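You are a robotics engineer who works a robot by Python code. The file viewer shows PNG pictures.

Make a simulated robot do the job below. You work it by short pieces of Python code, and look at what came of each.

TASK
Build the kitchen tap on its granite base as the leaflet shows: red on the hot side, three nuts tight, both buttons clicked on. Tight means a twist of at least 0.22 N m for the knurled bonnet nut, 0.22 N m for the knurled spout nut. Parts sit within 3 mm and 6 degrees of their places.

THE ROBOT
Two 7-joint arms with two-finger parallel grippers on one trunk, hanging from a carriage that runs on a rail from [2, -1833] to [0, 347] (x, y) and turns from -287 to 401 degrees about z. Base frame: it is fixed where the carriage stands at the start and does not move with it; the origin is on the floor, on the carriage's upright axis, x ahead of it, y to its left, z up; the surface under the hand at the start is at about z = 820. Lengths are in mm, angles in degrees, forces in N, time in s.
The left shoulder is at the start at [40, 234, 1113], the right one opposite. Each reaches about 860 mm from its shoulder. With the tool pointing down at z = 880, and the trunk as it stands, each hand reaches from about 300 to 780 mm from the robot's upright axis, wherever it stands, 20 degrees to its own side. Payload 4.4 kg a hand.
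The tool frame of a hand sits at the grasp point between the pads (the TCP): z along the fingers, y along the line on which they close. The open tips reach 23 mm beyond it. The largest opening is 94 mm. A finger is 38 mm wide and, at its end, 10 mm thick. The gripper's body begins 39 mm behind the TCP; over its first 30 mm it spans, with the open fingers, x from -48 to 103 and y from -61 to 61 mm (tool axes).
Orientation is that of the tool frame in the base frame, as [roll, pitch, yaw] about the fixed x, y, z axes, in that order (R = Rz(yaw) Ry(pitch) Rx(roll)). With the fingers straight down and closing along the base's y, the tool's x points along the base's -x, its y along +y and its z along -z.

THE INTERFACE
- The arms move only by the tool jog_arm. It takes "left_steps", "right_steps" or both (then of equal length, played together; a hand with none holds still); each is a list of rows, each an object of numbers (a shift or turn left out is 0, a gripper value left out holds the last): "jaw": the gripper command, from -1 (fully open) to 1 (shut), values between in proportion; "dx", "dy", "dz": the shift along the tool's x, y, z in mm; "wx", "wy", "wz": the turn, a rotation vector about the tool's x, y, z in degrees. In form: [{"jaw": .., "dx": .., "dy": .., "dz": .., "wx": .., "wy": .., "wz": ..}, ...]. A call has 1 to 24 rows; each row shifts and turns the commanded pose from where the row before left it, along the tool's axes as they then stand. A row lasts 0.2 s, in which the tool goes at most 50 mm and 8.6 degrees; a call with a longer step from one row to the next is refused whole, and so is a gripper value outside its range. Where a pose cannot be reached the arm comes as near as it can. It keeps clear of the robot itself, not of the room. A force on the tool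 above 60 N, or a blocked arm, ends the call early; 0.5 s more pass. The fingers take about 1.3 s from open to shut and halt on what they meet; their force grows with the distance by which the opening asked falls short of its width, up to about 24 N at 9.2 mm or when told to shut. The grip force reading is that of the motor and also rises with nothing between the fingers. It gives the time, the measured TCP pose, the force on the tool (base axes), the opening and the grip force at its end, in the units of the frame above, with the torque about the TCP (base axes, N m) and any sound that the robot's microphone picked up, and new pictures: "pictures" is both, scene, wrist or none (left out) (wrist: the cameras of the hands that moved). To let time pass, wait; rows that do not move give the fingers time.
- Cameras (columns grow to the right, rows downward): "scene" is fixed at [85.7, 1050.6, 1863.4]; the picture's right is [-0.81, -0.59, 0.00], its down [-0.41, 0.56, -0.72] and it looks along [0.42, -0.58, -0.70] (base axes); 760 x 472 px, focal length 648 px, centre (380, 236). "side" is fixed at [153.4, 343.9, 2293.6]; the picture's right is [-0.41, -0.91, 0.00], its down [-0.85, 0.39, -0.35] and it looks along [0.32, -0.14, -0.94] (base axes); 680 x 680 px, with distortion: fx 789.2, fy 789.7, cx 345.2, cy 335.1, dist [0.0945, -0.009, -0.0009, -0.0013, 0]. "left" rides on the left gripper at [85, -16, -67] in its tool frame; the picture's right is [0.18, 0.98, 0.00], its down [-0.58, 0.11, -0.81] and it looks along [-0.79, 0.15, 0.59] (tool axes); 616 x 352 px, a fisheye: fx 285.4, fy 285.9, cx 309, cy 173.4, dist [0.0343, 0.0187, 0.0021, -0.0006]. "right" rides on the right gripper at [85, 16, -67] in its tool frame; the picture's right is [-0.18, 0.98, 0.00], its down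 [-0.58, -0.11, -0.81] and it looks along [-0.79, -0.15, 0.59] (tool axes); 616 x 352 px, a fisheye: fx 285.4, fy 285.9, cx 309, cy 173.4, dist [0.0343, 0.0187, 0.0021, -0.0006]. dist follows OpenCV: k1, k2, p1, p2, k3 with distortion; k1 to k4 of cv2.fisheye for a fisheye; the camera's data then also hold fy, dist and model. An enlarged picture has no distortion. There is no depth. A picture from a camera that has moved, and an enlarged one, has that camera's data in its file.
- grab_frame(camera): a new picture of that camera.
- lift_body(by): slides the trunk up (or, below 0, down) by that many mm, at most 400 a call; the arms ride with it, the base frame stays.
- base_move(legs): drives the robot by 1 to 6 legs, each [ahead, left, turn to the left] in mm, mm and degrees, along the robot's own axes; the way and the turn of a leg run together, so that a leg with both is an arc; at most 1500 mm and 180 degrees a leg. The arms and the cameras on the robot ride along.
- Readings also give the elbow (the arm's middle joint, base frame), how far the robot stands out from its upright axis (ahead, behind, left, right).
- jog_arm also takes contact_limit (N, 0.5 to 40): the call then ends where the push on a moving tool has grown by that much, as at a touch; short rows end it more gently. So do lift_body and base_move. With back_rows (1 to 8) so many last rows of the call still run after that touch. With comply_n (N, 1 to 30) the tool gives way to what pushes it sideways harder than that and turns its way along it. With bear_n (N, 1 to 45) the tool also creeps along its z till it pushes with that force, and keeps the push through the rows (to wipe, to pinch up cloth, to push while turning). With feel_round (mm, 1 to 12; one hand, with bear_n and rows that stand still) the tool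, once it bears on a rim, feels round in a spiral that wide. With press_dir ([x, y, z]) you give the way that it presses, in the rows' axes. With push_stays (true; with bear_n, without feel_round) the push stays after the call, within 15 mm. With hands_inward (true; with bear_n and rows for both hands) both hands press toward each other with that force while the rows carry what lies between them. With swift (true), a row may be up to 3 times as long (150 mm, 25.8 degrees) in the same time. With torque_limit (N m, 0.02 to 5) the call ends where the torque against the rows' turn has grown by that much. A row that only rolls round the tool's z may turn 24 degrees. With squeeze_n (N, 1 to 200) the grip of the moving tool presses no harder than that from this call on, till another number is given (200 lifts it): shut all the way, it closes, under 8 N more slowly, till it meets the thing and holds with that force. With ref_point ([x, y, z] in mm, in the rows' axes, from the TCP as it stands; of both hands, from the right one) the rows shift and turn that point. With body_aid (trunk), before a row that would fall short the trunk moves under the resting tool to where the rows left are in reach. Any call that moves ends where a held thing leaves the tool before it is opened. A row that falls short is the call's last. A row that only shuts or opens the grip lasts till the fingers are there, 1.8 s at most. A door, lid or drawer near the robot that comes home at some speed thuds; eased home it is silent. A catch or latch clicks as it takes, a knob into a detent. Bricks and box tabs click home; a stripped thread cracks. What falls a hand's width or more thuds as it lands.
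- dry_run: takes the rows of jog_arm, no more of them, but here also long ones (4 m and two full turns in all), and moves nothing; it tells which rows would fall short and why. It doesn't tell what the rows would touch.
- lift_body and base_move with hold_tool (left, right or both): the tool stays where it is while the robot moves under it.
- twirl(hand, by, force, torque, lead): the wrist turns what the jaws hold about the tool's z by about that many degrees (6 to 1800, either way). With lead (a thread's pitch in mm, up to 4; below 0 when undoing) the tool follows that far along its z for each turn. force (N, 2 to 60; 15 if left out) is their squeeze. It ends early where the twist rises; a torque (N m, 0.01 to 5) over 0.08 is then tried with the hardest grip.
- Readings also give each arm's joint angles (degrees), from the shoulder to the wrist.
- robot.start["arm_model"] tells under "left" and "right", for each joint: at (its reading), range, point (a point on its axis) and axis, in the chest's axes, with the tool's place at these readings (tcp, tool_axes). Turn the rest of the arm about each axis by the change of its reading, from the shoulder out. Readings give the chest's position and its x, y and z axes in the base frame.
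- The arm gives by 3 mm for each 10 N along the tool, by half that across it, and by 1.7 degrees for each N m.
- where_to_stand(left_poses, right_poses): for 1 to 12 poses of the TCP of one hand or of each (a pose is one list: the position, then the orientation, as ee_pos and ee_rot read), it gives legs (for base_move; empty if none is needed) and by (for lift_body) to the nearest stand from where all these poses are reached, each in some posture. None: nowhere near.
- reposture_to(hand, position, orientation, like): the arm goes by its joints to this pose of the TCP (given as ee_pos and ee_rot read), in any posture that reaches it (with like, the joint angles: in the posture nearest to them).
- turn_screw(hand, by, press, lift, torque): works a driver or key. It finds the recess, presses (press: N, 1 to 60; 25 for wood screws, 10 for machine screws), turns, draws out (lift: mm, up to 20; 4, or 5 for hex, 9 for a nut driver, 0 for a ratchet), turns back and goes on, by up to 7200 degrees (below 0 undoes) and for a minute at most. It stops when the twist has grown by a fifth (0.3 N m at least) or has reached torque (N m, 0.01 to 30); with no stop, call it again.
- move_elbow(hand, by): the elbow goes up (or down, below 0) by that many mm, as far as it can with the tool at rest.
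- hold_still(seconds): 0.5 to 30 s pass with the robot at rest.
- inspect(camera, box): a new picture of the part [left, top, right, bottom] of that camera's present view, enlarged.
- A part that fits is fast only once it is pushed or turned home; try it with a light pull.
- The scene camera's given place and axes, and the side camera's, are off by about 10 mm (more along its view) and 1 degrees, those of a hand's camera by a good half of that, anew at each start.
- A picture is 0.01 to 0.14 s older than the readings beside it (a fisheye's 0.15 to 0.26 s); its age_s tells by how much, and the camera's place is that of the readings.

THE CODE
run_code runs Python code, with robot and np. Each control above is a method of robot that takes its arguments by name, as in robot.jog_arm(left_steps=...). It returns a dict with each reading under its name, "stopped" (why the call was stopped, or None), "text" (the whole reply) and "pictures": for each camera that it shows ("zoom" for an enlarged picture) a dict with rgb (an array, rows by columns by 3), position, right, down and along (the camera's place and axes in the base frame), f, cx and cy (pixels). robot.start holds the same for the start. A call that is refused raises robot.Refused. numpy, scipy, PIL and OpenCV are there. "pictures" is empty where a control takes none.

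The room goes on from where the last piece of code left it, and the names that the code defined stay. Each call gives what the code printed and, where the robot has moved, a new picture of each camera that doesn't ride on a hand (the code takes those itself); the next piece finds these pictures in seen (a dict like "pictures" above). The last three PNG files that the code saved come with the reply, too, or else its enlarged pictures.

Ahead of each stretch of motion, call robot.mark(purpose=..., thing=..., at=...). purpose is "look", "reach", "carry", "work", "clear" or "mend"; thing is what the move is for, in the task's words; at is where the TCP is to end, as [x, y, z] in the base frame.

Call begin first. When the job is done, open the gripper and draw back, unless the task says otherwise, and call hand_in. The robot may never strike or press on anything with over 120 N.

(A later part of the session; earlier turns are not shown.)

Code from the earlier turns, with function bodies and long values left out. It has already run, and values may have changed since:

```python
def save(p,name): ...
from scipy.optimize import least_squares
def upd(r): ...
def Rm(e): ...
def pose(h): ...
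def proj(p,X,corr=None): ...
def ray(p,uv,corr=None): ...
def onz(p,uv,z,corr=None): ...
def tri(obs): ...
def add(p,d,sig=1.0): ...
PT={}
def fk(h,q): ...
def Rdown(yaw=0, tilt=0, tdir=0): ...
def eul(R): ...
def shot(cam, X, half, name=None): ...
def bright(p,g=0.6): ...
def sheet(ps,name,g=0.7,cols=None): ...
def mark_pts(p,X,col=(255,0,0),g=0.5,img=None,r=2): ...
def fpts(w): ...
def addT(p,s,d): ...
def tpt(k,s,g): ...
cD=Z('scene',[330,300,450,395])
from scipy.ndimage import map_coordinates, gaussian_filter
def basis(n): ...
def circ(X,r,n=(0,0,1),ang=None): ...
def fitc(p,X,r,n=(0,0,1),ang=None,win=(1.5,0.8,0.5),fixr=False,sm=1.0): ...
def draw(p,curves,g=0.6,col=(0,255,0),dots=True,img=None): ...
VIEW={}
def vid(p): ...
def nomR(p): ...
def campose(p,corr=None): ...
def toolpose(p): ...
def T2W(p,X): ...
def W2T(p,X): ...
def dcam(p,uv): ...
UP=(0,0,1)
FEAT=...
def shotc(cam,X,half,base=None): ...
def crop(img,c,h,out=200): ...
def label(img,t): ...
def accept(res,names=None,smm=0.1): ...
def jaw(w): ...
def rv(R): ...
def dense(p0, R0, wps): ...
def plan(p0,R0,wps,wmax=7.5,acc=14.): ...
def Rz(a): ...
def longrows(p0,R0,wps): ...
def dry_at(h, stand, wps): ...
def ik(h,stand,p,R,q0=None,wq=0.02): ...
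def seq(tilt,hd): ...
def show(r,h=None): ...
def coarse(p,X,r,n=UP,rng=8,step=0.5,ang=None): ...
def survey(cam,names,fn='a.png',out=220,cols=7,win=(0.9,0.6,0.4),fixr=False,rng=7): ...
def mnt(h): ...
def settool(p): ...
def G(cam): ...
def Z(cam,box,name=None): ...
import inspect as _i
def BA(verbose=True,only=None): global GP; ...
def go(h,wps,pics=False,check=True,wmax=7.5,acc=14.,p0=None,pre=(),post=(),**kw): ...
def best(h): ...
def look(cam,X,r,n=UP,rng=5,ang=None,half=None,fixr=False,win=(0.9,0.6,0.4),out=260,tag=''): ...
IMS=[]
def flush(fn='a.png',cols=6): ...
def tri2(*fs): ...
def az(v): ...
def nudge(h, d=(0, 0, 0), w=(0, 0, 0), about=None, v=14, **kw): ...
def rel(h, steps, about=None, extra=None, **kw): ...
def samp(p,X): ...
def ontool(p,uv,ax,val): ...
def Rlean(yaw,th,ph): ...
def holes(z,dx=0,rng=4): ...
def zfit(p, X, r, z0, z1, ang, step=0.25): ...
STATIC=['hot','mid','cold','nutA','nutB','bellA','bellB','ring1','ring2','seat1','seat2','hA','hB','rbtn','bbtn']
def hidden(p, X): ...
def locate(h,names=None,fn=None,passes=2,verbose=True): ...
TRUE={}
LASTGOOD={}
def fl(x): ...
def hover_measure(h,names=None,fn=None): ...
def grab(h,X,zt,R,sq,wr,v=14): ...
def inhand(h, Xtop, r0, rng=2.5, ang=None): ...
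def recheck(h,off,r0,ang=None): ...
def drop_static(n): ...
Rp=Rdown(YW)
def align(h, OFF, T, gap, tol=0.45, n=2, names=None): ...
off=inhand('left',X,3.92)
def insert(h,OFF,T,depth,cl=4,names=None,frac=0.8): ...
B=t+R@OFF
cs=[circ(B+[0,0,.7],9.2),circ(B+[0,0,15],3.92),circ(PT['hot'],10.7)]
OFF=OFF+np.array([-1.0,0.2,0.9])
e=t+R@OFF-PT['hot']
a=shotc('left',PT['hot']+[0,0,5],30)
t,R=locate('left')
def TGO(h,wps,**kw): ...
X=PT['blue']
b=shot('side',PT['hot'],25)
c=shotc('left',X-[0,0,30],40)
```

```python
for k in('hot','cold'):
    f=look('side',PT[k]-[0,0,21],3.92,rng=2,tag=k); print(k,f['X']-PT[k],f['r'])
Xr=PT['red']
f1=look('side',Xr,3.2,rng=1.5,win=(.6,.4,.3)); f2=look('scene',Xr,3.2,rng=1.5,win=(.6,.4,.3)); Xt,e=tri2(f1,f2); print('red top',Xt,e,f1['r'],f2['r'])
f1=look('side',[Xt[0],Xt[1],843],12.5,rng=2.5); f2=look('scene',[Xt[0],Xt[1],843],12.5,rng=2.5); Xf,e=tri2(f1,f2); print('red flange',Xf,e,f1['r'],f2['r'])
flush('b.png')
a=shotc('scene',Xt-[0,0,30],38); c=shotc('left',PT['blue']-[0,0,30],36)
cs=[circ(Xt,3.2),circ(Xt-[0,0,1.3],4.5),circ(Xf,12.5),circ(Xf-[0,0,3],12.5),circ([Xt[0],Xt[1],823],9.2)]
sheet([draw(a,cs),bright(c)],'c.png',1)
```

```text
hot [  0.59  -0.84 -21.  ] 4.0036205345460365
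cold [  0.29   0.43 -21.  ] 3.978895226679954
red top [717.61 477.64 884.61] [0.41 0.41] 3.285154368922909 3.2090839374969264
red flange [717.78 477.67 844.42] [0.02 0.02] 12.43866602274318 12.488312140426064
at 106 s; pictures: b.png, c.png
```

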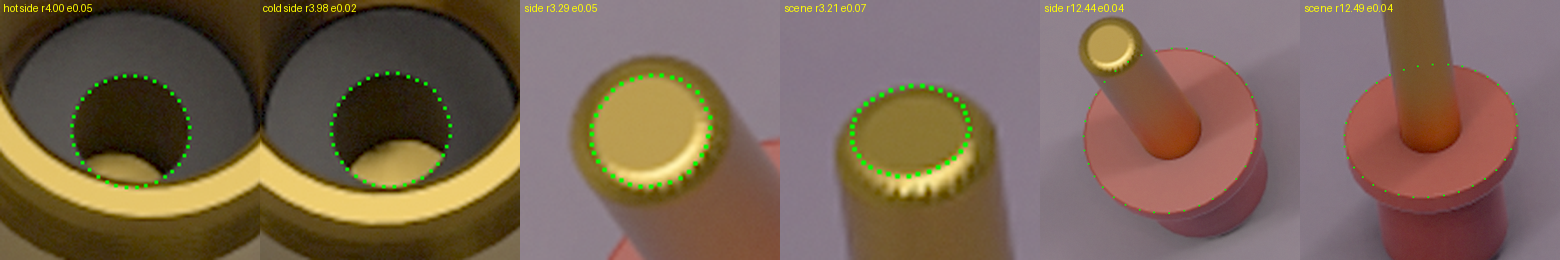

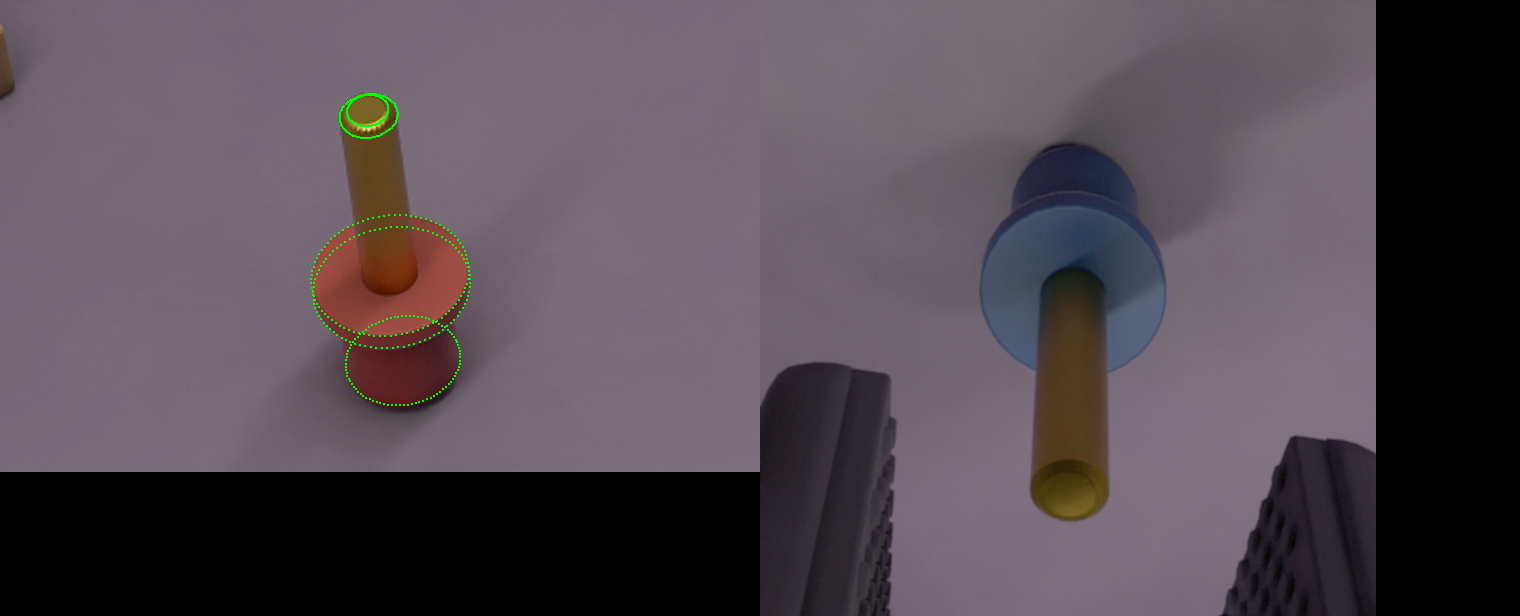

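```python
ZF=844.42
PT['redF']=Xf.copy(); Xb,rb,eb=fitc(cD,coarse(cD,[PT['blue'][0],PT['blue'][1],ZF],12.46,UP,3),12.46,win=(.8,.6,.5)); print(Xb,rb,eb); PT['blueF']=Xb
FEAT['blueF']=(12.48,UP); FEAT['redF']=(12.48,UP); STATIC+=['blueF','redF']
BIAS={'left':np.array([-0.2,-0.7,0.7]),'right':np.zeros(3)}
src=_i.getsource(locate) if False else None
def locate(h,names=None,fn=None,passes=2,verbose=True,force=()):
    base=G(h); k=vid(base); t0=base['tool'][0]; rd,Rr=pose(h)
    m0=np.r_[(rd-t0)/2+BIAS[h],rv(Rr@base['tool'][1].T)/2]; VIEW[k]=m0.copy(); sg=np.array([.7,.7,.7,.07,.07,.07]); pics={}
    for n in (names or STATIC):
        if n not in force and hidden(base,PT[n]): continue
        o=campose(base)[0]; el=np.degrees(np.arcsin((o[2]-PT[n][2])/np.linalg.norm(o-PT[n])))
        if el<12: continue
        p=shotc(h,PT[n],max(FEAT[n][0]*1.6,22),base)
        if p is not None: pics[n]=p
    good={}
    for it in range(passes):
        fits={}
        for n,p in pics.items():
            r0=FEAT[n][0]; X=coarse(p,PT[n],r0,UP,4,0.4) if it==0 else PT[n]
            fits[n]=fitc(p,X,r0,win=(0.8,0.5,0.35) if it==0 else (0.5,0.35,0.3))
        good={n:f for n,f in fits.items() if f[2]<0.065 and abs(f[1]/FEAT[n][0]-1)<(0.03 if it==0 else 0.02)}
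        o=campose(base)[0]; Rc=campose(base)[1]; ob={n:((f[0]-o)@Rc,f[1],f[2]) for n,f in good.items()}
        def res(v):
            VIEW[k]=v; o,Rc=campose(base); r=[(v-m0)/sg]
            for n,(Y,rr,e) in ob.items():
                W=(PT[n]-o)@Rc; d=np.linalg.norm(Y); e1,e2,u=basis(Y); s=0.12+e+d*3e-4
                r.append([W@e1/s,W@e2/s,(W@u-d*FEAT[n][0]/rr)/(d*(0.03+e)/rr)])
            return np.concatenate(r)
        s=least_squares(res,VIEW[k],loss='soft_l1',f_scale=1.5); VIEW[k]=s.x
    sd=np.sqrt(np.diag(np.linalg.inv(s.jac.T@s.jac))); t,R=toolpose(base)
    if fn:
        for n,f in fits.items():
            p=pics[n]; c=proj(p,PT[n]); uv=proj(p,circ(PT[n],FEAT[n][0])); IMS.append(label(crop(draw(p,[circ(PT[n],FEAT[n][0],UP,np.arange(0,360,10))],g=.5),c,np.abs(uv-c).max()*1.6,260),'%s r%.2f e%.2f %s'%(n,f[1],f[2],'ok' if n in good else 'NO')))
    if verbose: print('locate',t,'sd',sd[:3],'vs reading',t-rd,'used',list(good),'rms',round(float(np.sqrt(np.mean(s.fun[6:]**2))),2) if good else None)
    TRUE[h]=(t,R); LASTGOOD[h]={n:(pics[n],)+f for n,f in good.items()}
    return t,R
def toward(h,half=60,step=4):
    # arc of a level circle that faces the hand's camera
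    t,R=TRUE[h]; a=az(R@mnt(h)[0]*[1,1,0]); return np.arange(a-half,a+half+.1,step)
t,R=locate('left',fn=1)
r=TGO('left',[dict(p=[Xb[0],Xb[1],884.6-21+23],R=Rp,v=14,w=24)])
t,R=locate('left',fn=1,force=['blueF']); print('flange in tool',R.T@(Xb-t)); flush()
```

```text
[497.88 400.86 844.42] 12.46101596470868 0.05501396775724322
locate [496.5  401.41 917.53] sd [0.27 0.22 0.33] vs reading [1.   0.41 0.43] used ['nutA', 'blueF', 'redF'] rms 0.42
t 107.0 left pos [498.7 400.7 886. ] rot [-179.6    0.3  147.1] F [0.  0.3 0.1] T [ 0.   -0.01 -0.02] w 23.6 gf 0.0 q [ 77. 104. -83. 129.  89. -84.  23.]
  >> ["left joints allow a turn about the tool's z of: [190.0, -140.0]"]
  rows 7 err [ 0.82 -0.16 -0.6 ] [-0.5  -0.03  0.1 ] cam err [ 0.86 -1.45 -0.49] [-0.42 -0.12 -0.02]
locate [498.18 399.23 886.66] sd [0.3  0.21 0.37] vs reading [-0.52 -1.47  0.66] used ['blueF'] rms 0.09
flange in tool [ 1.36  1.45 42.22]
at 107 s; pictures: scene, side, a.png
```

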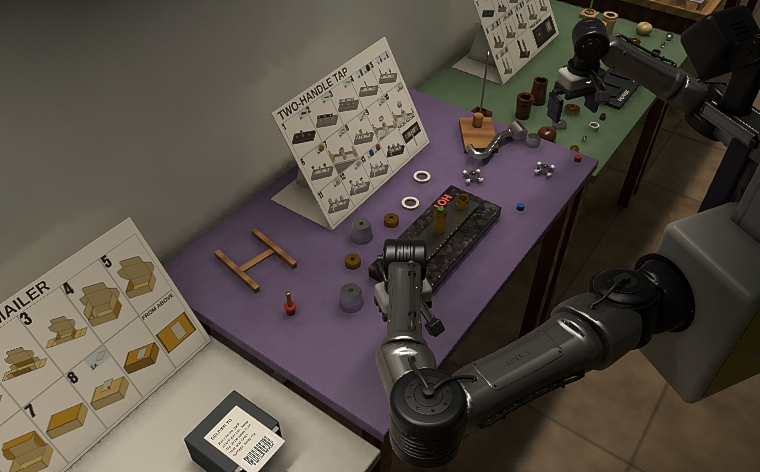

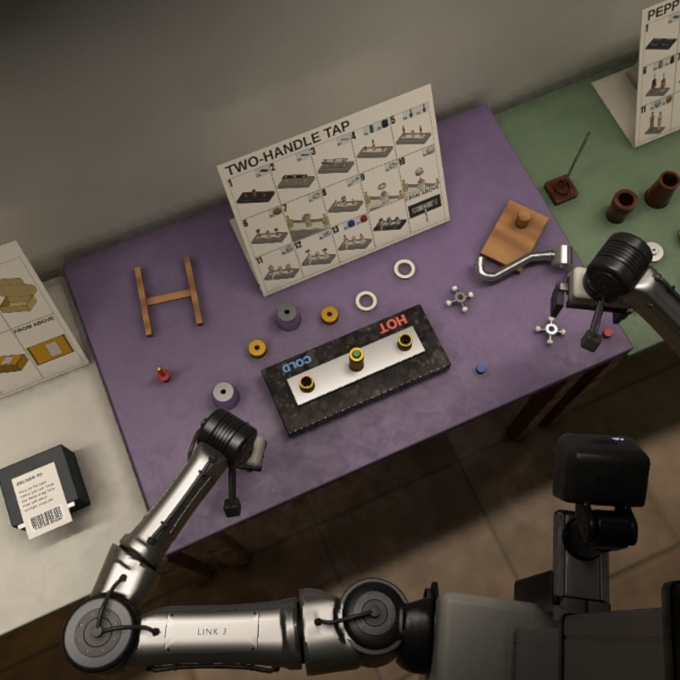

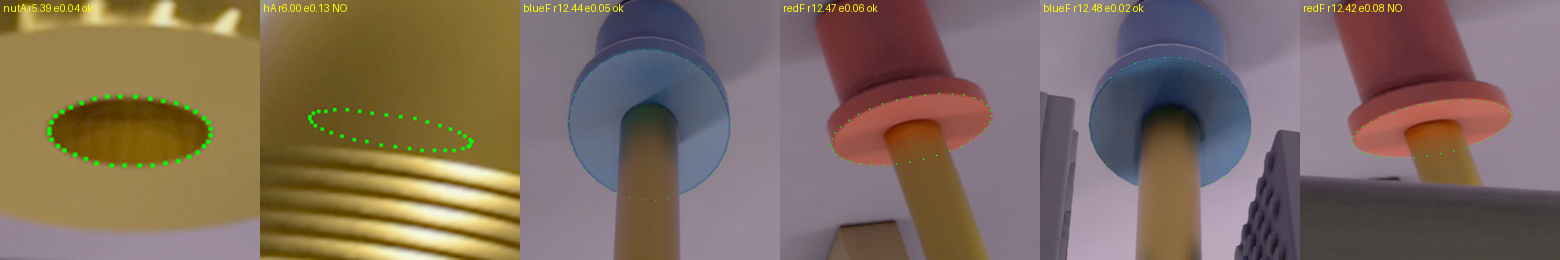

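```python
def close_on(h,X,sq,wr,y0=-0.35):
    t,R=TRUE[h]; o=R.T@(np.array(X)-t); dy=o[1]-y0; rows=([{'dy':float(dy)}] if abs(dy)>0.8 else [])+[{'jaw':1},{}]
    r=show(robot.jog_arm(**{h+'_steps':rows},squeeze_n=sq),h); assert wr[0]<r[h+'_grip_width']<wr[1]; return o
def stem_offset(h,name,o):
    drop_static(name); t,R=locate(h); p=G(h)
    f=look(h,T2W(p,[o[0],-0.35,o[2]]),12.48,rng=2,ang=toward(h,70),fixr=True,tag='held'); off=W2T(f['p'],f['X']); print('flange in hand',off,f['e'])
    return off,off+R.T@np.array([0,0,822-ZF])
o=close_on('left',Xb,18,(6,11))
off,OFF=stem_offset('left','blueF',o); t,R=TRUE['left']
tg=PT['cold']+[0,0,4.5]-Rp@OFF; print(tg)
robot.mark(purpose='carry',thing='blue cartridge',at=fl(tg-[0,0,24]))
r=TGO('left',[dict(p=t+[0,0,85],v=35,r=35),dict(p=tg+[-8,18,12],v=42,r=18),dict(p=tg,R=Rp,v=20)])
def stem_check(h,T):
    t,R=locate(h,fn=1); p=G(h); f=look(h,T2W(p,off),12.48,rng=1.5,ang=toward(h,70),fixr=True,tag='held'); print('in hand now',W2T(f['p'],f['X'])-off); flush()
    B=t+R@OFF; print('bottom - post',B-T)
    cs=[circ(B+[0,0,1],9.3),circ(t+R@off,12.48),circ(T,10.7)]
    a=shotc(h,T+[0,0,10],28); b=shotc('scene',T+[0,0,10],28); sheet([draw(a,cs,g=.5),draw(b,cs,g=.5)],'b.png',1)
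stem_check('left',PT['cold'])
```

```text
t 108.5 left pos [499.9 402.4 885.3] rot [-179.6    0.3  147.1] F [-1.3 -0.3 -0.1] T [ 0.01 -0.01  0.02] w 8.2 gf 17.4 q [ 77. 104. -83. 129.  89. -83.  23.]
  >> ["left joints allow a turn about the tool's z of: [190.0, -150.0]"]
locate [499.54 401.41 885.8 ] sd [0.7 0.7 0.7] vs reading [-0.36 -0.99  0.5 ] used [] rms None
flange in hand [ 2.55 -0.25 42.22] 0.05377777635177694
[581.66 235.73 961.77]
t 111.2 left pos [581.7 235.6 960.7] rot [179.8   0.2 147. ] F [ 0.4 -0.6 -0.4] T [0.   0.03 0.  ] w 7.9 gf 17.7 q [  83.   72.  -72.  114.   92. -101.   39.]
  >> ["left joints allow a turn about the tool's z of: [210.0, -130.0]"]
  rows 13 err [ 0.04 -0.13 -1.07] [ 0.06 -0.28  0.  ] cam err [-0.    0.3  -1.08] [ 0.09 -0.31 -0.01]
locate [581.75 235.53 961.56] sd [0.15 0.21 0.14] vs reading [ 0.05 -0.07  0.86] used ['hot', 'mid', 'nutA', 'bellA', 'ring1', 'ring2', 'hA', 'redF'] rms 0.46
in hand now [-0.02 -0.04 -0.  ]
bottom - post [ 0.44 -0.08  4.28]
at 111 s; pictures: scene, side, a.png, b.png
```

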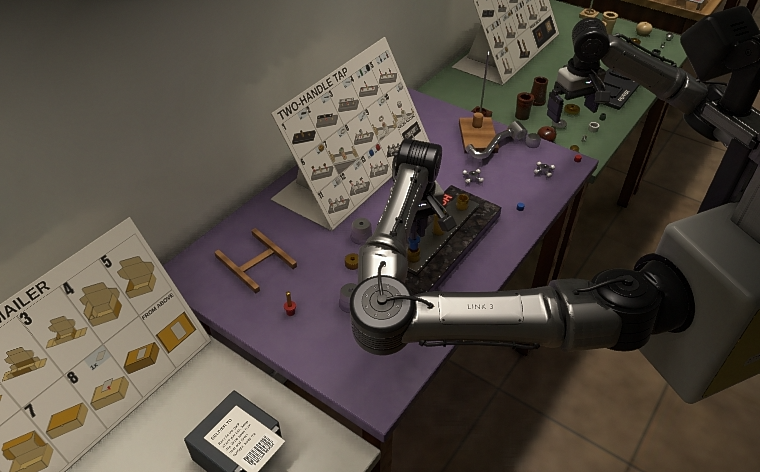

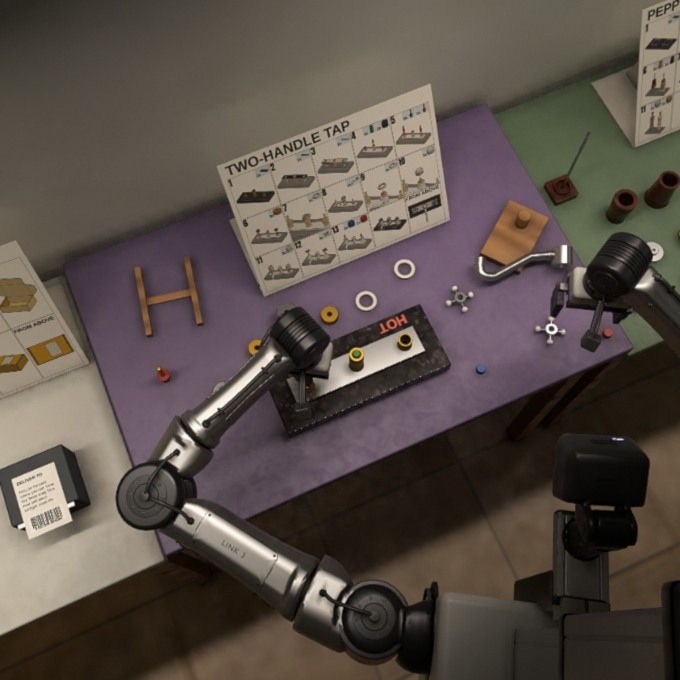

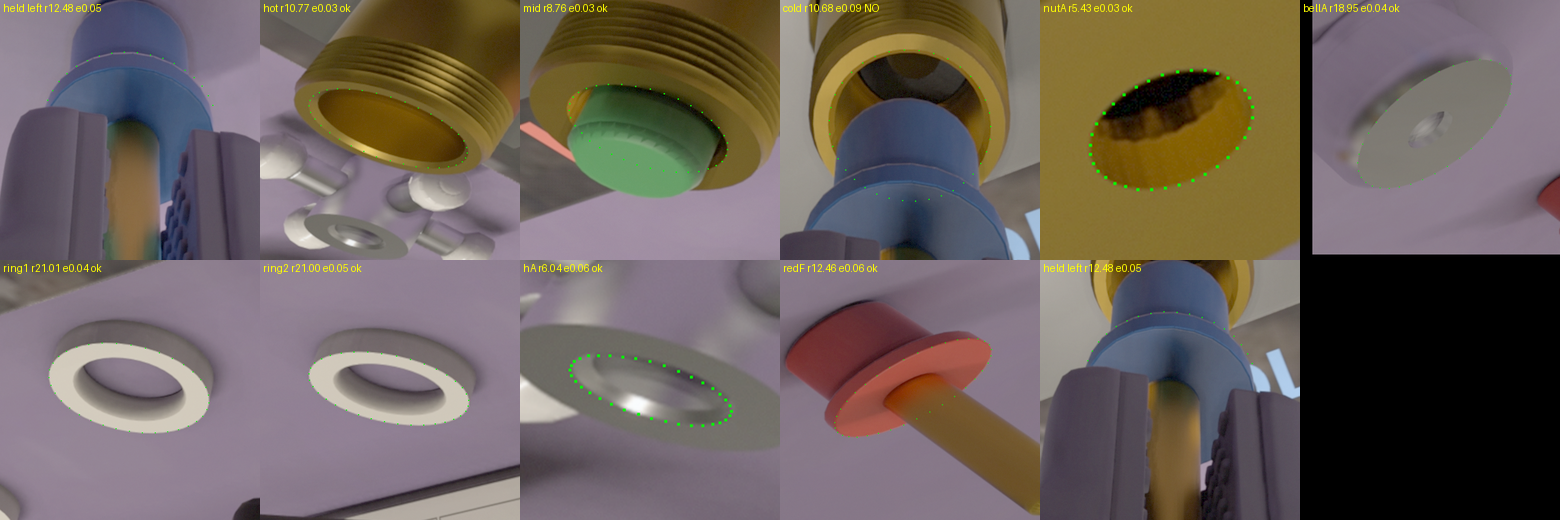

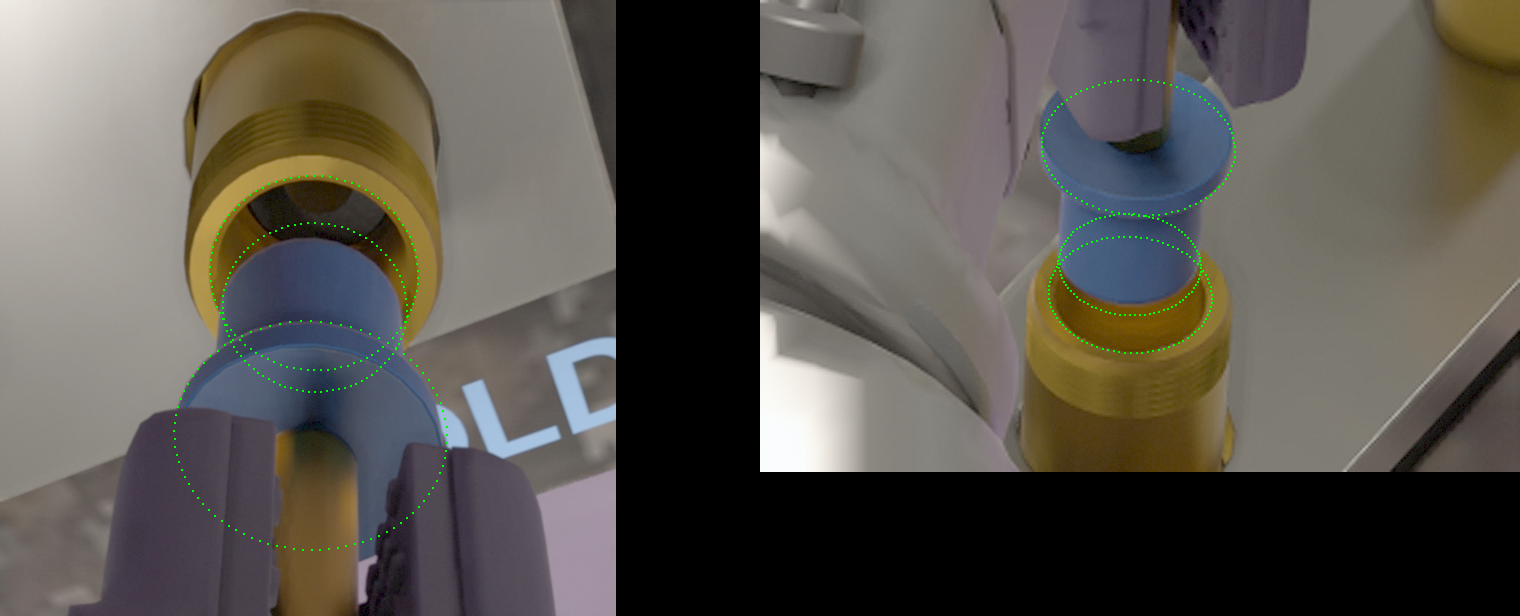

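```python
t,R=TRUE['left']; p=G('left')
f1=look('left',T2W(p,[0.7,-0.3,41.5]),12.48,rng=0,ang=toward('left',66),fixr=True,win=(.8,.5,.3),tag='top')
f2=look('scene',T2W(p,[0.7,-0.3,41.5]),12.48,rng=0,ang=np.r_[np.arange(30,250,4)],fixr=True,win=(.8,.5,.3),tag='top'); flush()
print(W2T(p,f1['X']),W2T(p,f2['X'])); Xf_,e=tri2(f1,f2); print(Xf_,e,W2T(p,Xf_))
```

```text
[ 0.85 -0.37 41.5 ] [ 0.61 -0.81 41.5 ]
[580.55 236.   920.87] [0.04 0.04] [ 1.41 -0.44 40.68]
at 111 s; pictures: a.png
```

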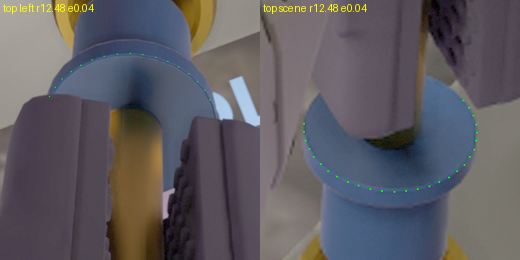

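```python
off=W2T(p,Xf_); OFF=off+np.array([0,0,22.4])
e=align('left',OFF,PT['cold'],2.5,n=1)
e,r=insert('left',OFF,PT['cold'],21,cl=5)
a=shotc('left',PT['cold']+[0,0,5],28); b=shotc('scene',PT['cold']+[0,0,5],28); sheet([a,b],'b.png',.5)
```

```text
t 112.0 left pos [581.3 238.4 958. ] rot [179.8   0.2 147. ] F [-0.4 -1.1  0.5] T [ 0.    0.   -0.01] w 7.9 gf 17.6 q [  82.   72.  -72.  114.   92. -101.   39.]
  >> ["left joints allow a turn about the tool's z of: [210.0, -130.0]"]
  err [0.98 1.02 1.25] [-0.06 -0.02 -0.  ]
locate [580.52 237.07 958.93] sd [0.15 0.22 0.15] vs reading [-0.78 -1.33  0.93] used ['hot', 'mid', 'nutA', 'bellA', 'ring1', 'ring2', 'redF'] rms 0.39
  off [0.09 0.46 3.21]
t 114.0 left pos [582.3 237.5 936.3] rot [179.9   0.3 147. ] F [-0.6  0.   0.1] T [-0.02  0.02 -0.02] w 7.9 gf 17.6 q [ 80.  73. -73. 114.  90. -98.  39.]
STOPPED stopped in row 7 (left hand): the force on the tool changed by as much as was asked; the commanded pose now lies on the row's line, as far along as the tool got
  >> ["left joints allow a turn about the tool's z of: [210.0, -130.0]", "stopped in row 7 (left hand): the force on the tool changed by as much as was asked; the commanded pose now lies on the row's line, as far along as the tool got"]
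  err [ 0.47 -0.09  2.51] [-0.1   0.   -0.05]
locate [580.81 237.31 937.24] sd [0.14 0.22 0.14] vs reading [-1.49 -0.19  0.94] used ['hot', 'mid', 'nutA', 'bellA', 'ring1', 'ring2', 'redF'] rms 0.38
  held point - target [  0.37   0.62 -18.48]
at 114 s; pictures: scene, side, b.png
```

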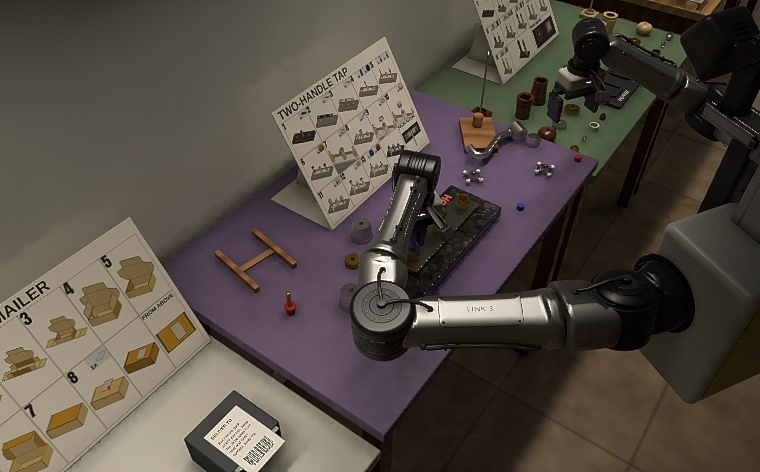

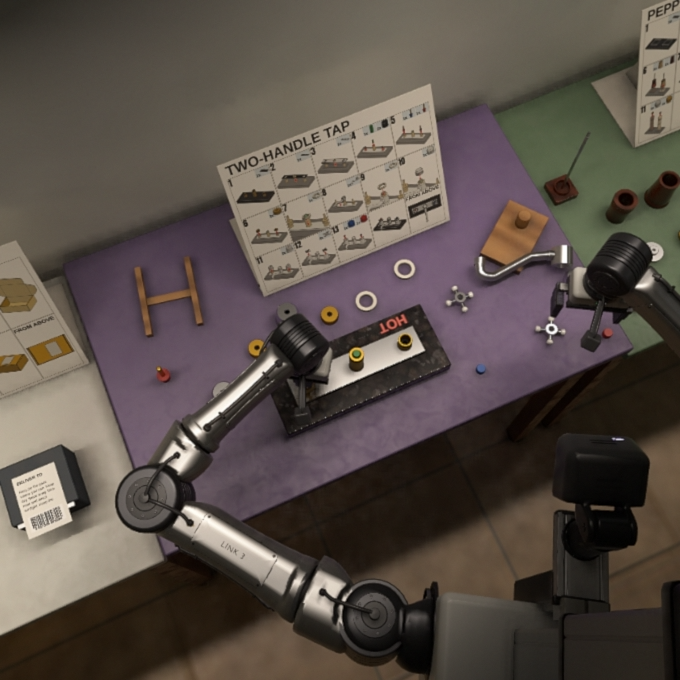

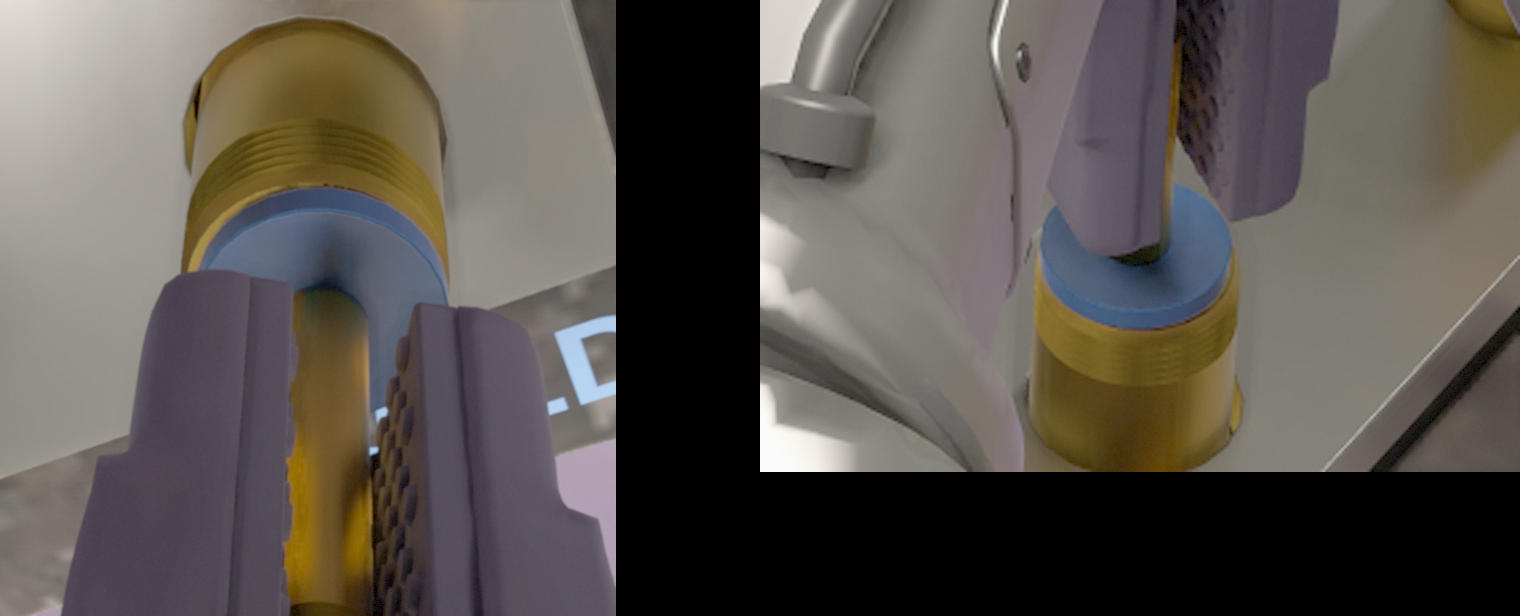

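```python
t,R=TRUE['left']
robot.mark(purpose='clear',thing='blue cartridge',at=fl(t+[0,0,40]))
r=show(robot.jog_arm(left_steps=[{'jaw':jaw(28)}],squeeze_n=200),'left')
X=PT['redF']
robot.mark(purpose='reach',thing='red cartridge',at=fl([X[0],X[1],886]))
r=TGO('left',[dict(p=t+[0,0,45],v=25,r=16),dict(p=[X[0]-8,X[1]-14,960],v=46,r=25),dict(p=[X[0],X[1],916],R=Rp,v=25)])
t,R=locate('left',fn=1,force=['redF'])
f1=look('side',PT['cold']+[0,0,3],12.48,rng=1.5);f2=look('scene',PT['cold']+[0,0,3],12.48,rng=1.5); print(f1['X']-PT['cold'],f1['e'],f2['X']-PT['cold'],f2['e'])
r=TGO('left',[dict(p=[X[0],X[1],886],R=Rp,v=14)])
t,R=locate('left',fn=1,force=['redF']); print('flange in tool',R.T@(X-t)); flush()
```

```text
t 114.9 left pos [582.3 237.5 936.2] rot [179.9   0.3 147. ] F [ 0.4  0.1 -0.3] T [-0.02 -0.03  0.01] w 27.9 gf 0.0 q [ 80.  73. -73. 114.  90. -98.  39.]
  >> ["left joints allow a turn about the tool's z of: [210.0, -130.0]"]
t 118.0 left pos [718.6 479.7 913.6] rot [-179.9    0.2  147. ] F [ 0.1 -0.4  0.1] T [0.02 0.04 0.  ] w 27.9 gf 0.0 q [ 74.  82. -69.  76.  87. -94. -10.]
  >> ["left joints allow a turn about the tool's z of: [160.0, -180.0]"]
  rows 15 err [ 0.82  2.03 -2.4 ] [-0.19 -0.11 -0.  ] cam err [-0.55  0.74 -2.5 ] [-0.1  -0.1   0.01]
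locate [717.42 478.24 914.41] sd [0.24 0.22 0.32] vs reading [-1.18 -1.46  0.81] used ['nutA', 'nutB', 'redF'] rms 0.3
[-0.24  0.33  3.  ] 0.09622319358259321 [ 0.49 -0.24  3.  ] 0.04556431565471855
t 119.5 left pos [718.  479.1 885.7] rot [-179.9    0.3  147. ] F [ 0.3 -0.2 -0.4] T [0.   0.04 0.01] w 27.9 gf 0.0 q [ 70.  82. -70.  76.  88. -90. -10.]
  >> ["left joints allow a turn about the tool's z of: [160.0, -180.0]"]
  rows 7 err [ 0.22  1.43 -0.3 ] [-0.25 -0.2  -0.  ] cam err [0.91 1.02 0.94] [-0.19 -0.02 -0.08]
locate [717.97 478.43 886.52] sd [0.24 0.21 0.31] vs reading [-0.03 -0.67  0.82] used ['nutA', 'nutB', 'ring1', 'redF'] rms 0.51
flange in tool [-0.13 -0.7  42.1 ]
at 120 s; pictures: scene, side, a.png
```

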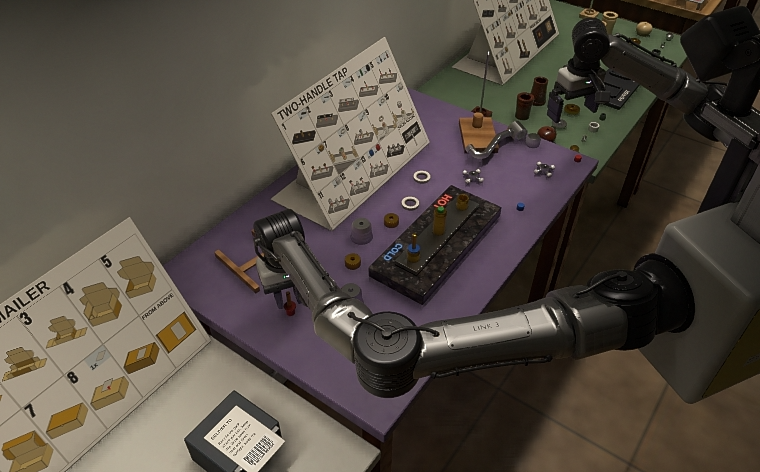

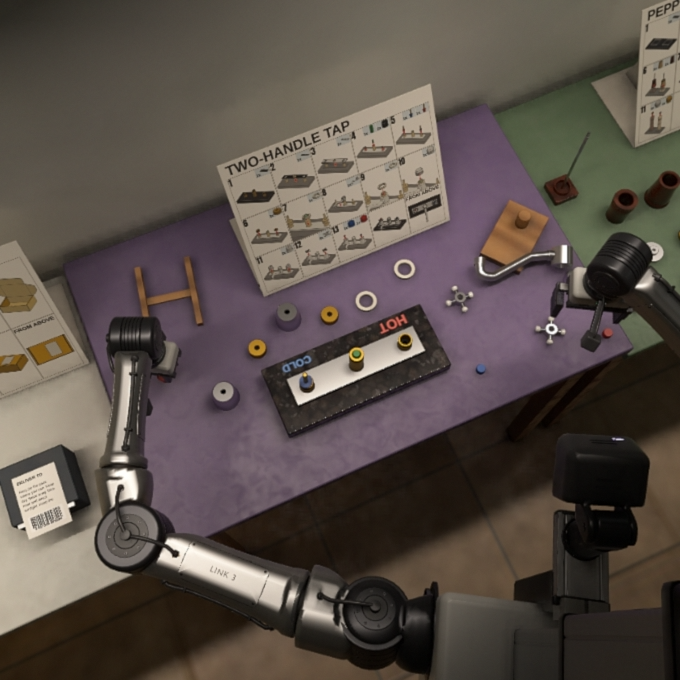

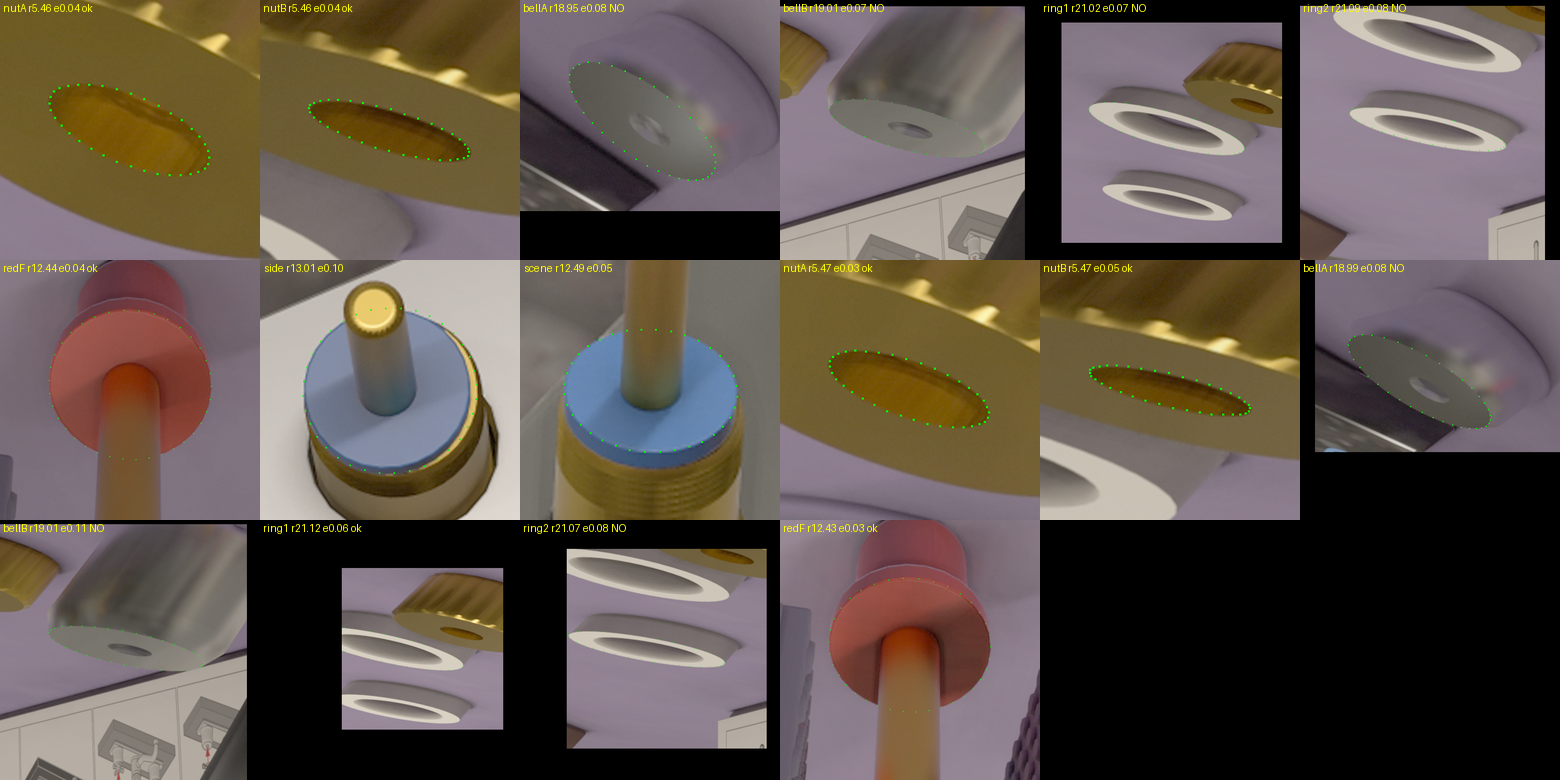

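```python
o=close_on('left',PT['redF'],18,(6,11)); drop_static('redF'); t,R=locate('left')
off=np.array([o[0],-0.4,o[2]]); OFF=off+R.T@np.array([0,0,822-ZF])
tg=PT['hot']+[0,0,4.0]-Rp@OFF
robot.mark(purpose='carry',thing='red cartridge',at=fl(tg-[0,0,23]))
r=TGO('left',[dict(p=t+[0,-5,80],v=35,r=35),dict(p=[670,160,980],v=46,r=70),dict(p=tg+[12,8,14],v=42,r=14),dict(p=tg,R=Rp,v=20)])
def stem_tri(h,off):
    t,R=locate(h); p=G(h)
    f1=look(h,T2W(p,off),12.48,rng=0,ang=toward(h,66),fixr=True,win=(.8,.5,.3),tag='top')
    f2=look('scene',T2W(p,off),12.48,rng=0,ang=np.arange(30,250,4),fixr=True,win=(.8,.5,.3),tag='top'); flush()
    X,e=tri2(f1,f2); print(W2T(p,f1['X']),W2T(p,f2['X']),'tri',W2T(p,X),e,f1['e'],f2['e']); return W2T(p,X)
o2=stem_tri('left',off); t,R=TRUE['left']; print('bottom - post',t+R@OFF-PT['hot'],t+R@(o2+OFF-off)-PT['hot'])
```

```text
t 121.1 left pos [718.1 479.  885.8] rot [179.9  -0.2 147. ] F [-0.4 -0.1 -0.9] T [ 0.03  0.   -0.01] w 8.3 gf 17.1 q [ 70.  82. -70.  76.  87. -90. -10.]
  >> ["left joints allow a turn about the tool's z of: [160.0, -180.0]"]
locate [717.99 477.94 886.35] sd [0.32 0.59 0.39] vs reading [-0.11 -1.06  0.55] used ['nutA', 'nutB', 'ring1'] rms 0.82
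t 125.0 left pos [580.4  31.5 959.8] rot [179.9  -0.2 147. ] F [ 0.   0.5 -0.7] T [-0.03 -0.02  0.01] w 8.3 gf 16.5 q [  87.   42.  -77.   98.   90. -101.   53.]
  >> ["left joints allow a turn about the tool's z of: [220.0, -120.0]"]
  rows 19 err [ 0.47 -2.88 -1.36] [ 0.19  0.11 -0.  ] cam err [ 1.19 -2.08 -1.01] [ 0.14  0.12 -0.07]
locate [580.19  32.38 960.24] sd [0.15 0.15 0.14] vs reading [-0.21  0.88  0.44] used ['hot', 'mid', 'nutA', 'nutB', 'bellB', 'ring1', 'hA', 'hB'] rms 0.61
[-0.14 -0.51 42.1 ] [-0.43 -0.54 42.1 ] tri [-0.2  -0.48 42.02] [0.11 0.11] 0.05448938175285896 0.05769773780608828
bottom - post [ 0.19 -1.77  3.08] [ 0.2  -1.88  3.16]
at 125 s; pictures: scene, side, a.png
```

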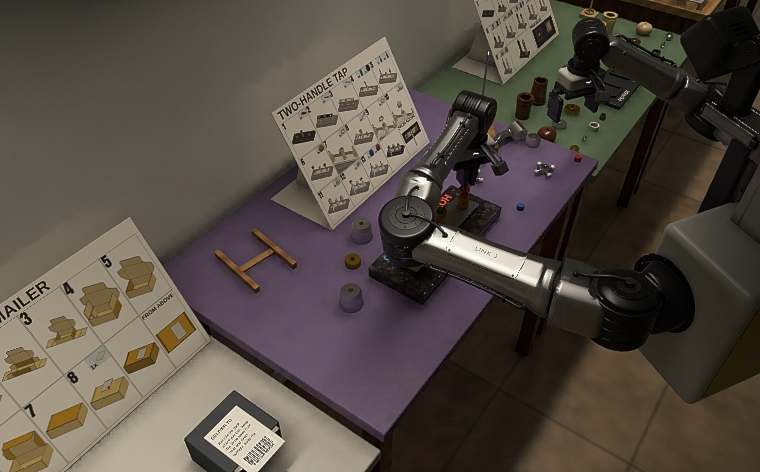

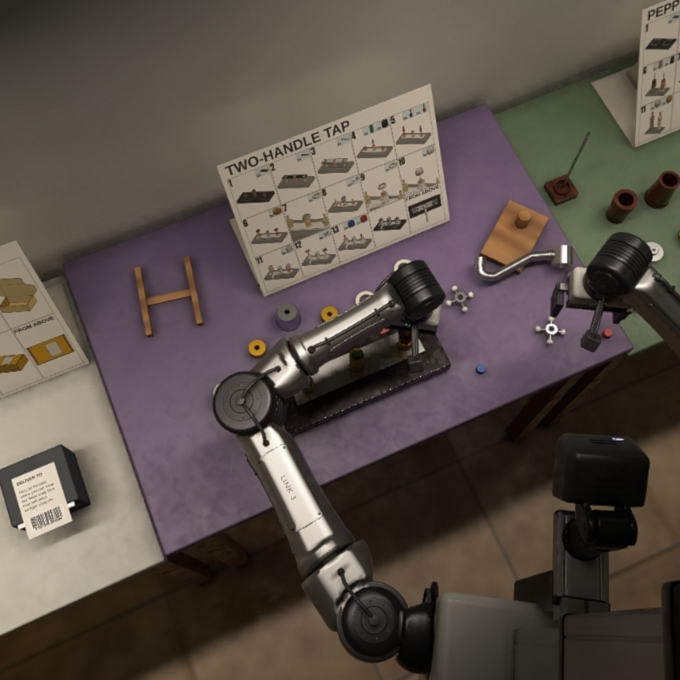

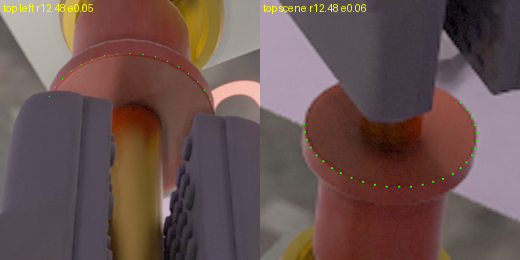

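```python
e=align('left',OFF,PT['hot'],2.0,n=1)
e,r=insert('left',OFF,PT['hot'],21,cl=5)
a=shotc('left',PT['hot']+[0,0,5],28); b=shotc('scene',PT['hot']+[0,0,5],28); sheet([a,b],'b.png',.5)
```

```text
t 126.0 left pos [581.1  36.5 959.2] rot [179.9  -0.2 147. ] F [-0.2  0.2 -0.1] T [-0.01  0.    0.  ] w 8.3 gf 16.3 q [  87.   42.  -77.   98.   90. -101.   53.]
  >> ["left joints allow a turn about the tool's z of: [220.0, -120.0]"]
  err [0.45 2.07 0.68] [-0.03  0.01  0.05]
locate [579.93  34.63 960.23] sd [0.17 0.2  0.15] vs reading [-1.17 -1.87  1.03] used ['mid', 'nutA', 'nutB', 'bellB', 'ring1', 'hA', 'hB'] rms 0.58
  off [-0.1   0.44  3.07]
t 127.6 left pos [580.   35.1 937.7] rot [179.9  -0.2 147. ] F [0.2 0.1 1.4] T [ 0.02  0.02 -0.05] w 8.3 gf 17.3 q [  85.   43.  -78.   98.   88. -100.   53.]
  >> ["left joints allow a turn about the tool's z of: [220.0, -120.0]"]
  err [-1.24 -0.2   2.78] [ 0.02 -0.06 -0.05]
locate [580.13  34.72 941.25] sd [0.15 0.17 0.12] vs reading [ 0.13 -0.38  3.55] used ['mid', 'nutA', 'nutB', 'bellB', 'ring1', 'hA', 'hB', 'bbtn'] rms 0.55
  held point - target [  0.14   0.52 -15.91]
at 128 s; pictures: scene, side, b.png
```

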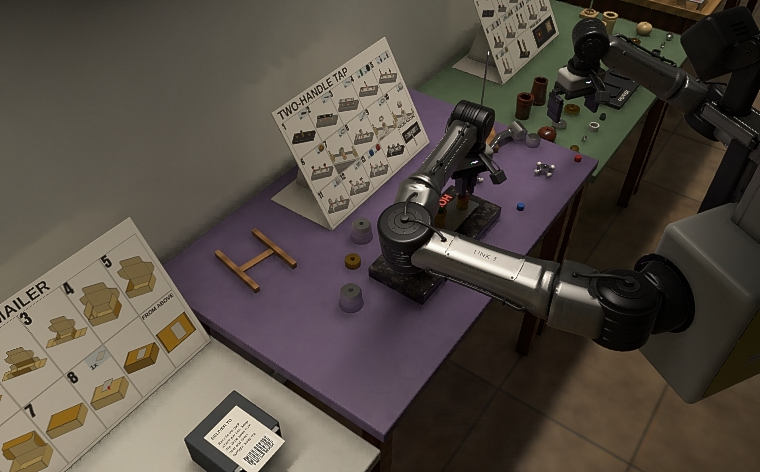

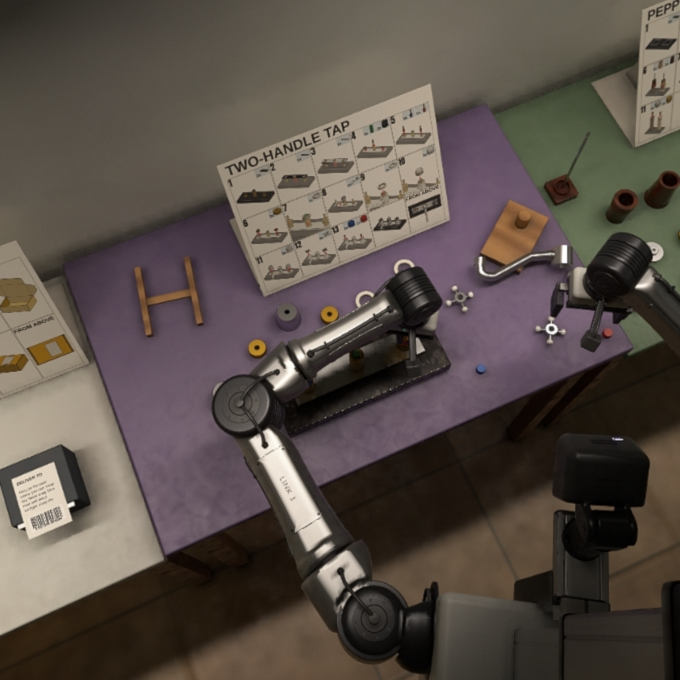

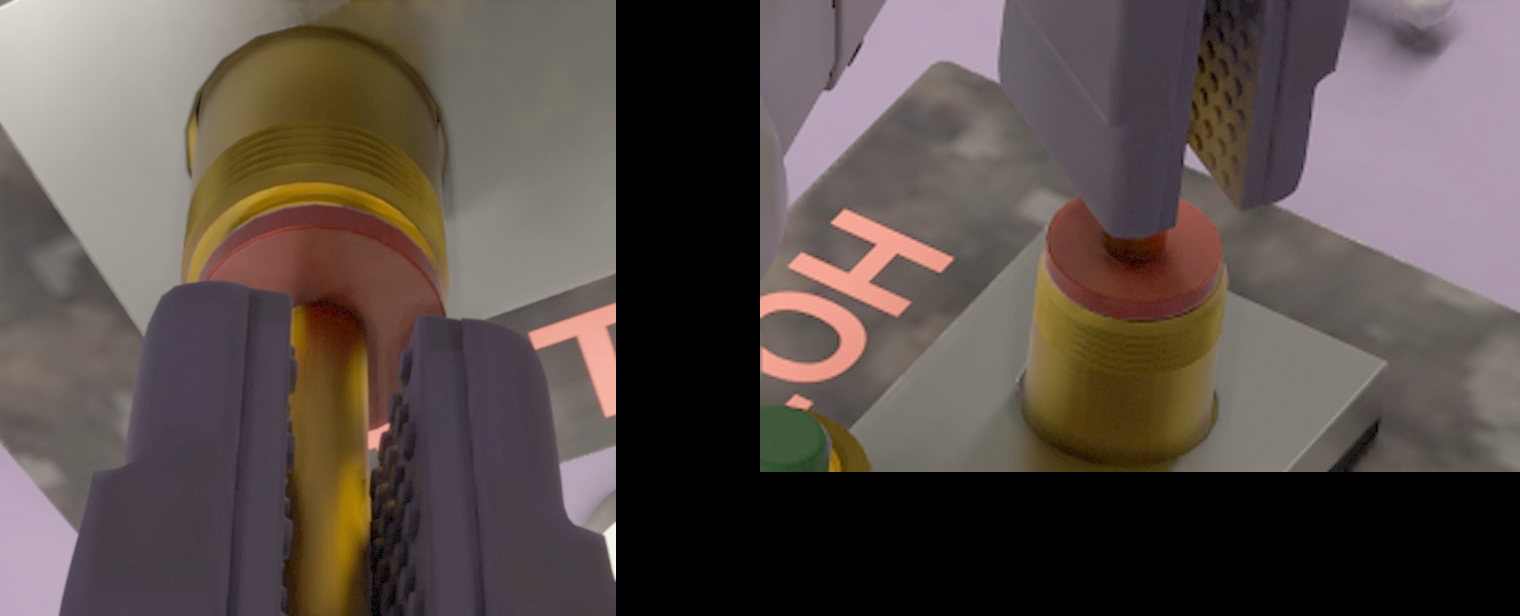

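```python
robot.mark(purpose='clear',thing='red cartridge',at=fl(TRUE['left'][0]+[0,0,40]))
r=show(robot.jog_arm(left_steps=[{'jaw':jaw(30)}],squeeze_n=200),'left')
t,R=locate('left'); a=shotc('left',PT['hot']+[0,0,-4],14)
zs=np.arange(878,896,0.05); prof=0
for an in toward('left',10,2):
    uv=proj(a,np.c_[np.full_like(zs,PT['hot'][0]+13.5*np.cos(np.radians(an))),np.full_like(zs,PT['hot'][1]+13.5*np.sin(np.radians(an))),zs]); prof=prof+map_coordinates(a['rgb'].mean(2),[uv[:,1]-.5,uv[:,0]-.5],order=1)
from scipy.signal import find_peaks
print('ridges at',zs[find_peaks(gaussian_filter(prof,3),prominence=10)[0]])
X=PT['nutB']
robot.mark(purpose='reach',thing='bonnet nut',at=fl([X[0],X[1],848]))
r=TGO('left',[dict(p=t+[0,0,42],v=25,r=16),dict(p=[X[0]-5,X[1]-8,950],v=46,w=52,r=35),dict(p=[X[0],X[1],872],R=Rp,v=28)])
t,R=locate('left',fn=1); flush()
b=shotc('scene',PT['hot']+[0,0,15],35); c=shotc('left',X-[0,0,8],30); sheet([a,b,c],'b.png',.55)
```

```text
t 128.6 left pos [579.8  35.3 937.6] rot [-179.9    0.3  146.9] F [-0.5  0.7 -1. ] T [ 0.    0.01 -0.01] w 30.3 gf 0.1 q [ 85.  43. -78.  99.  88. -99.  53.]
  >> ["left joints allow a turn about the tool's z of: [220.0, -120.0]"]
locate [580.11  34.96 938.6 ] sd [0.16 0.21 0.14] vs reading [ 0.31 -0.34  1.  ] used ['mid', 'nutA', 'nutB', 'bellB', 'ring2', 'hA', 'hB'] rms 0.58
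ridges at [883.45 885.   886.5  888.   889.5  891.15 893.6  895.25]
t 131.3 left pos [706.7 137.3 871. ] rot [-179.8   -0.3  147. ] F [1.3 0.2 0.3] T [0.02 0.03 0.04] w 52.4 gf 0.2 q [ 79.  50. -78.  79.  83. -93.  26.]
  >> ["left joints allow a turn about the tool's z of: [190.0, -140.0]"]
  rows 13 err [ 0.18  1.02 -1.  ] [-0.    0.36  0.  ] cam err [-0.09  0.49  1.31] [ 0.04  0.19 -0.07]
locate [706.29 136.49 871.65] sd [0.18 0.15 0.19] vs reading [-0.41 -0.81  0.65] used ['nutB', 'bellB', 'ring2'] rms 0.46
at 131 s; pictures: scene, side, a.png
```

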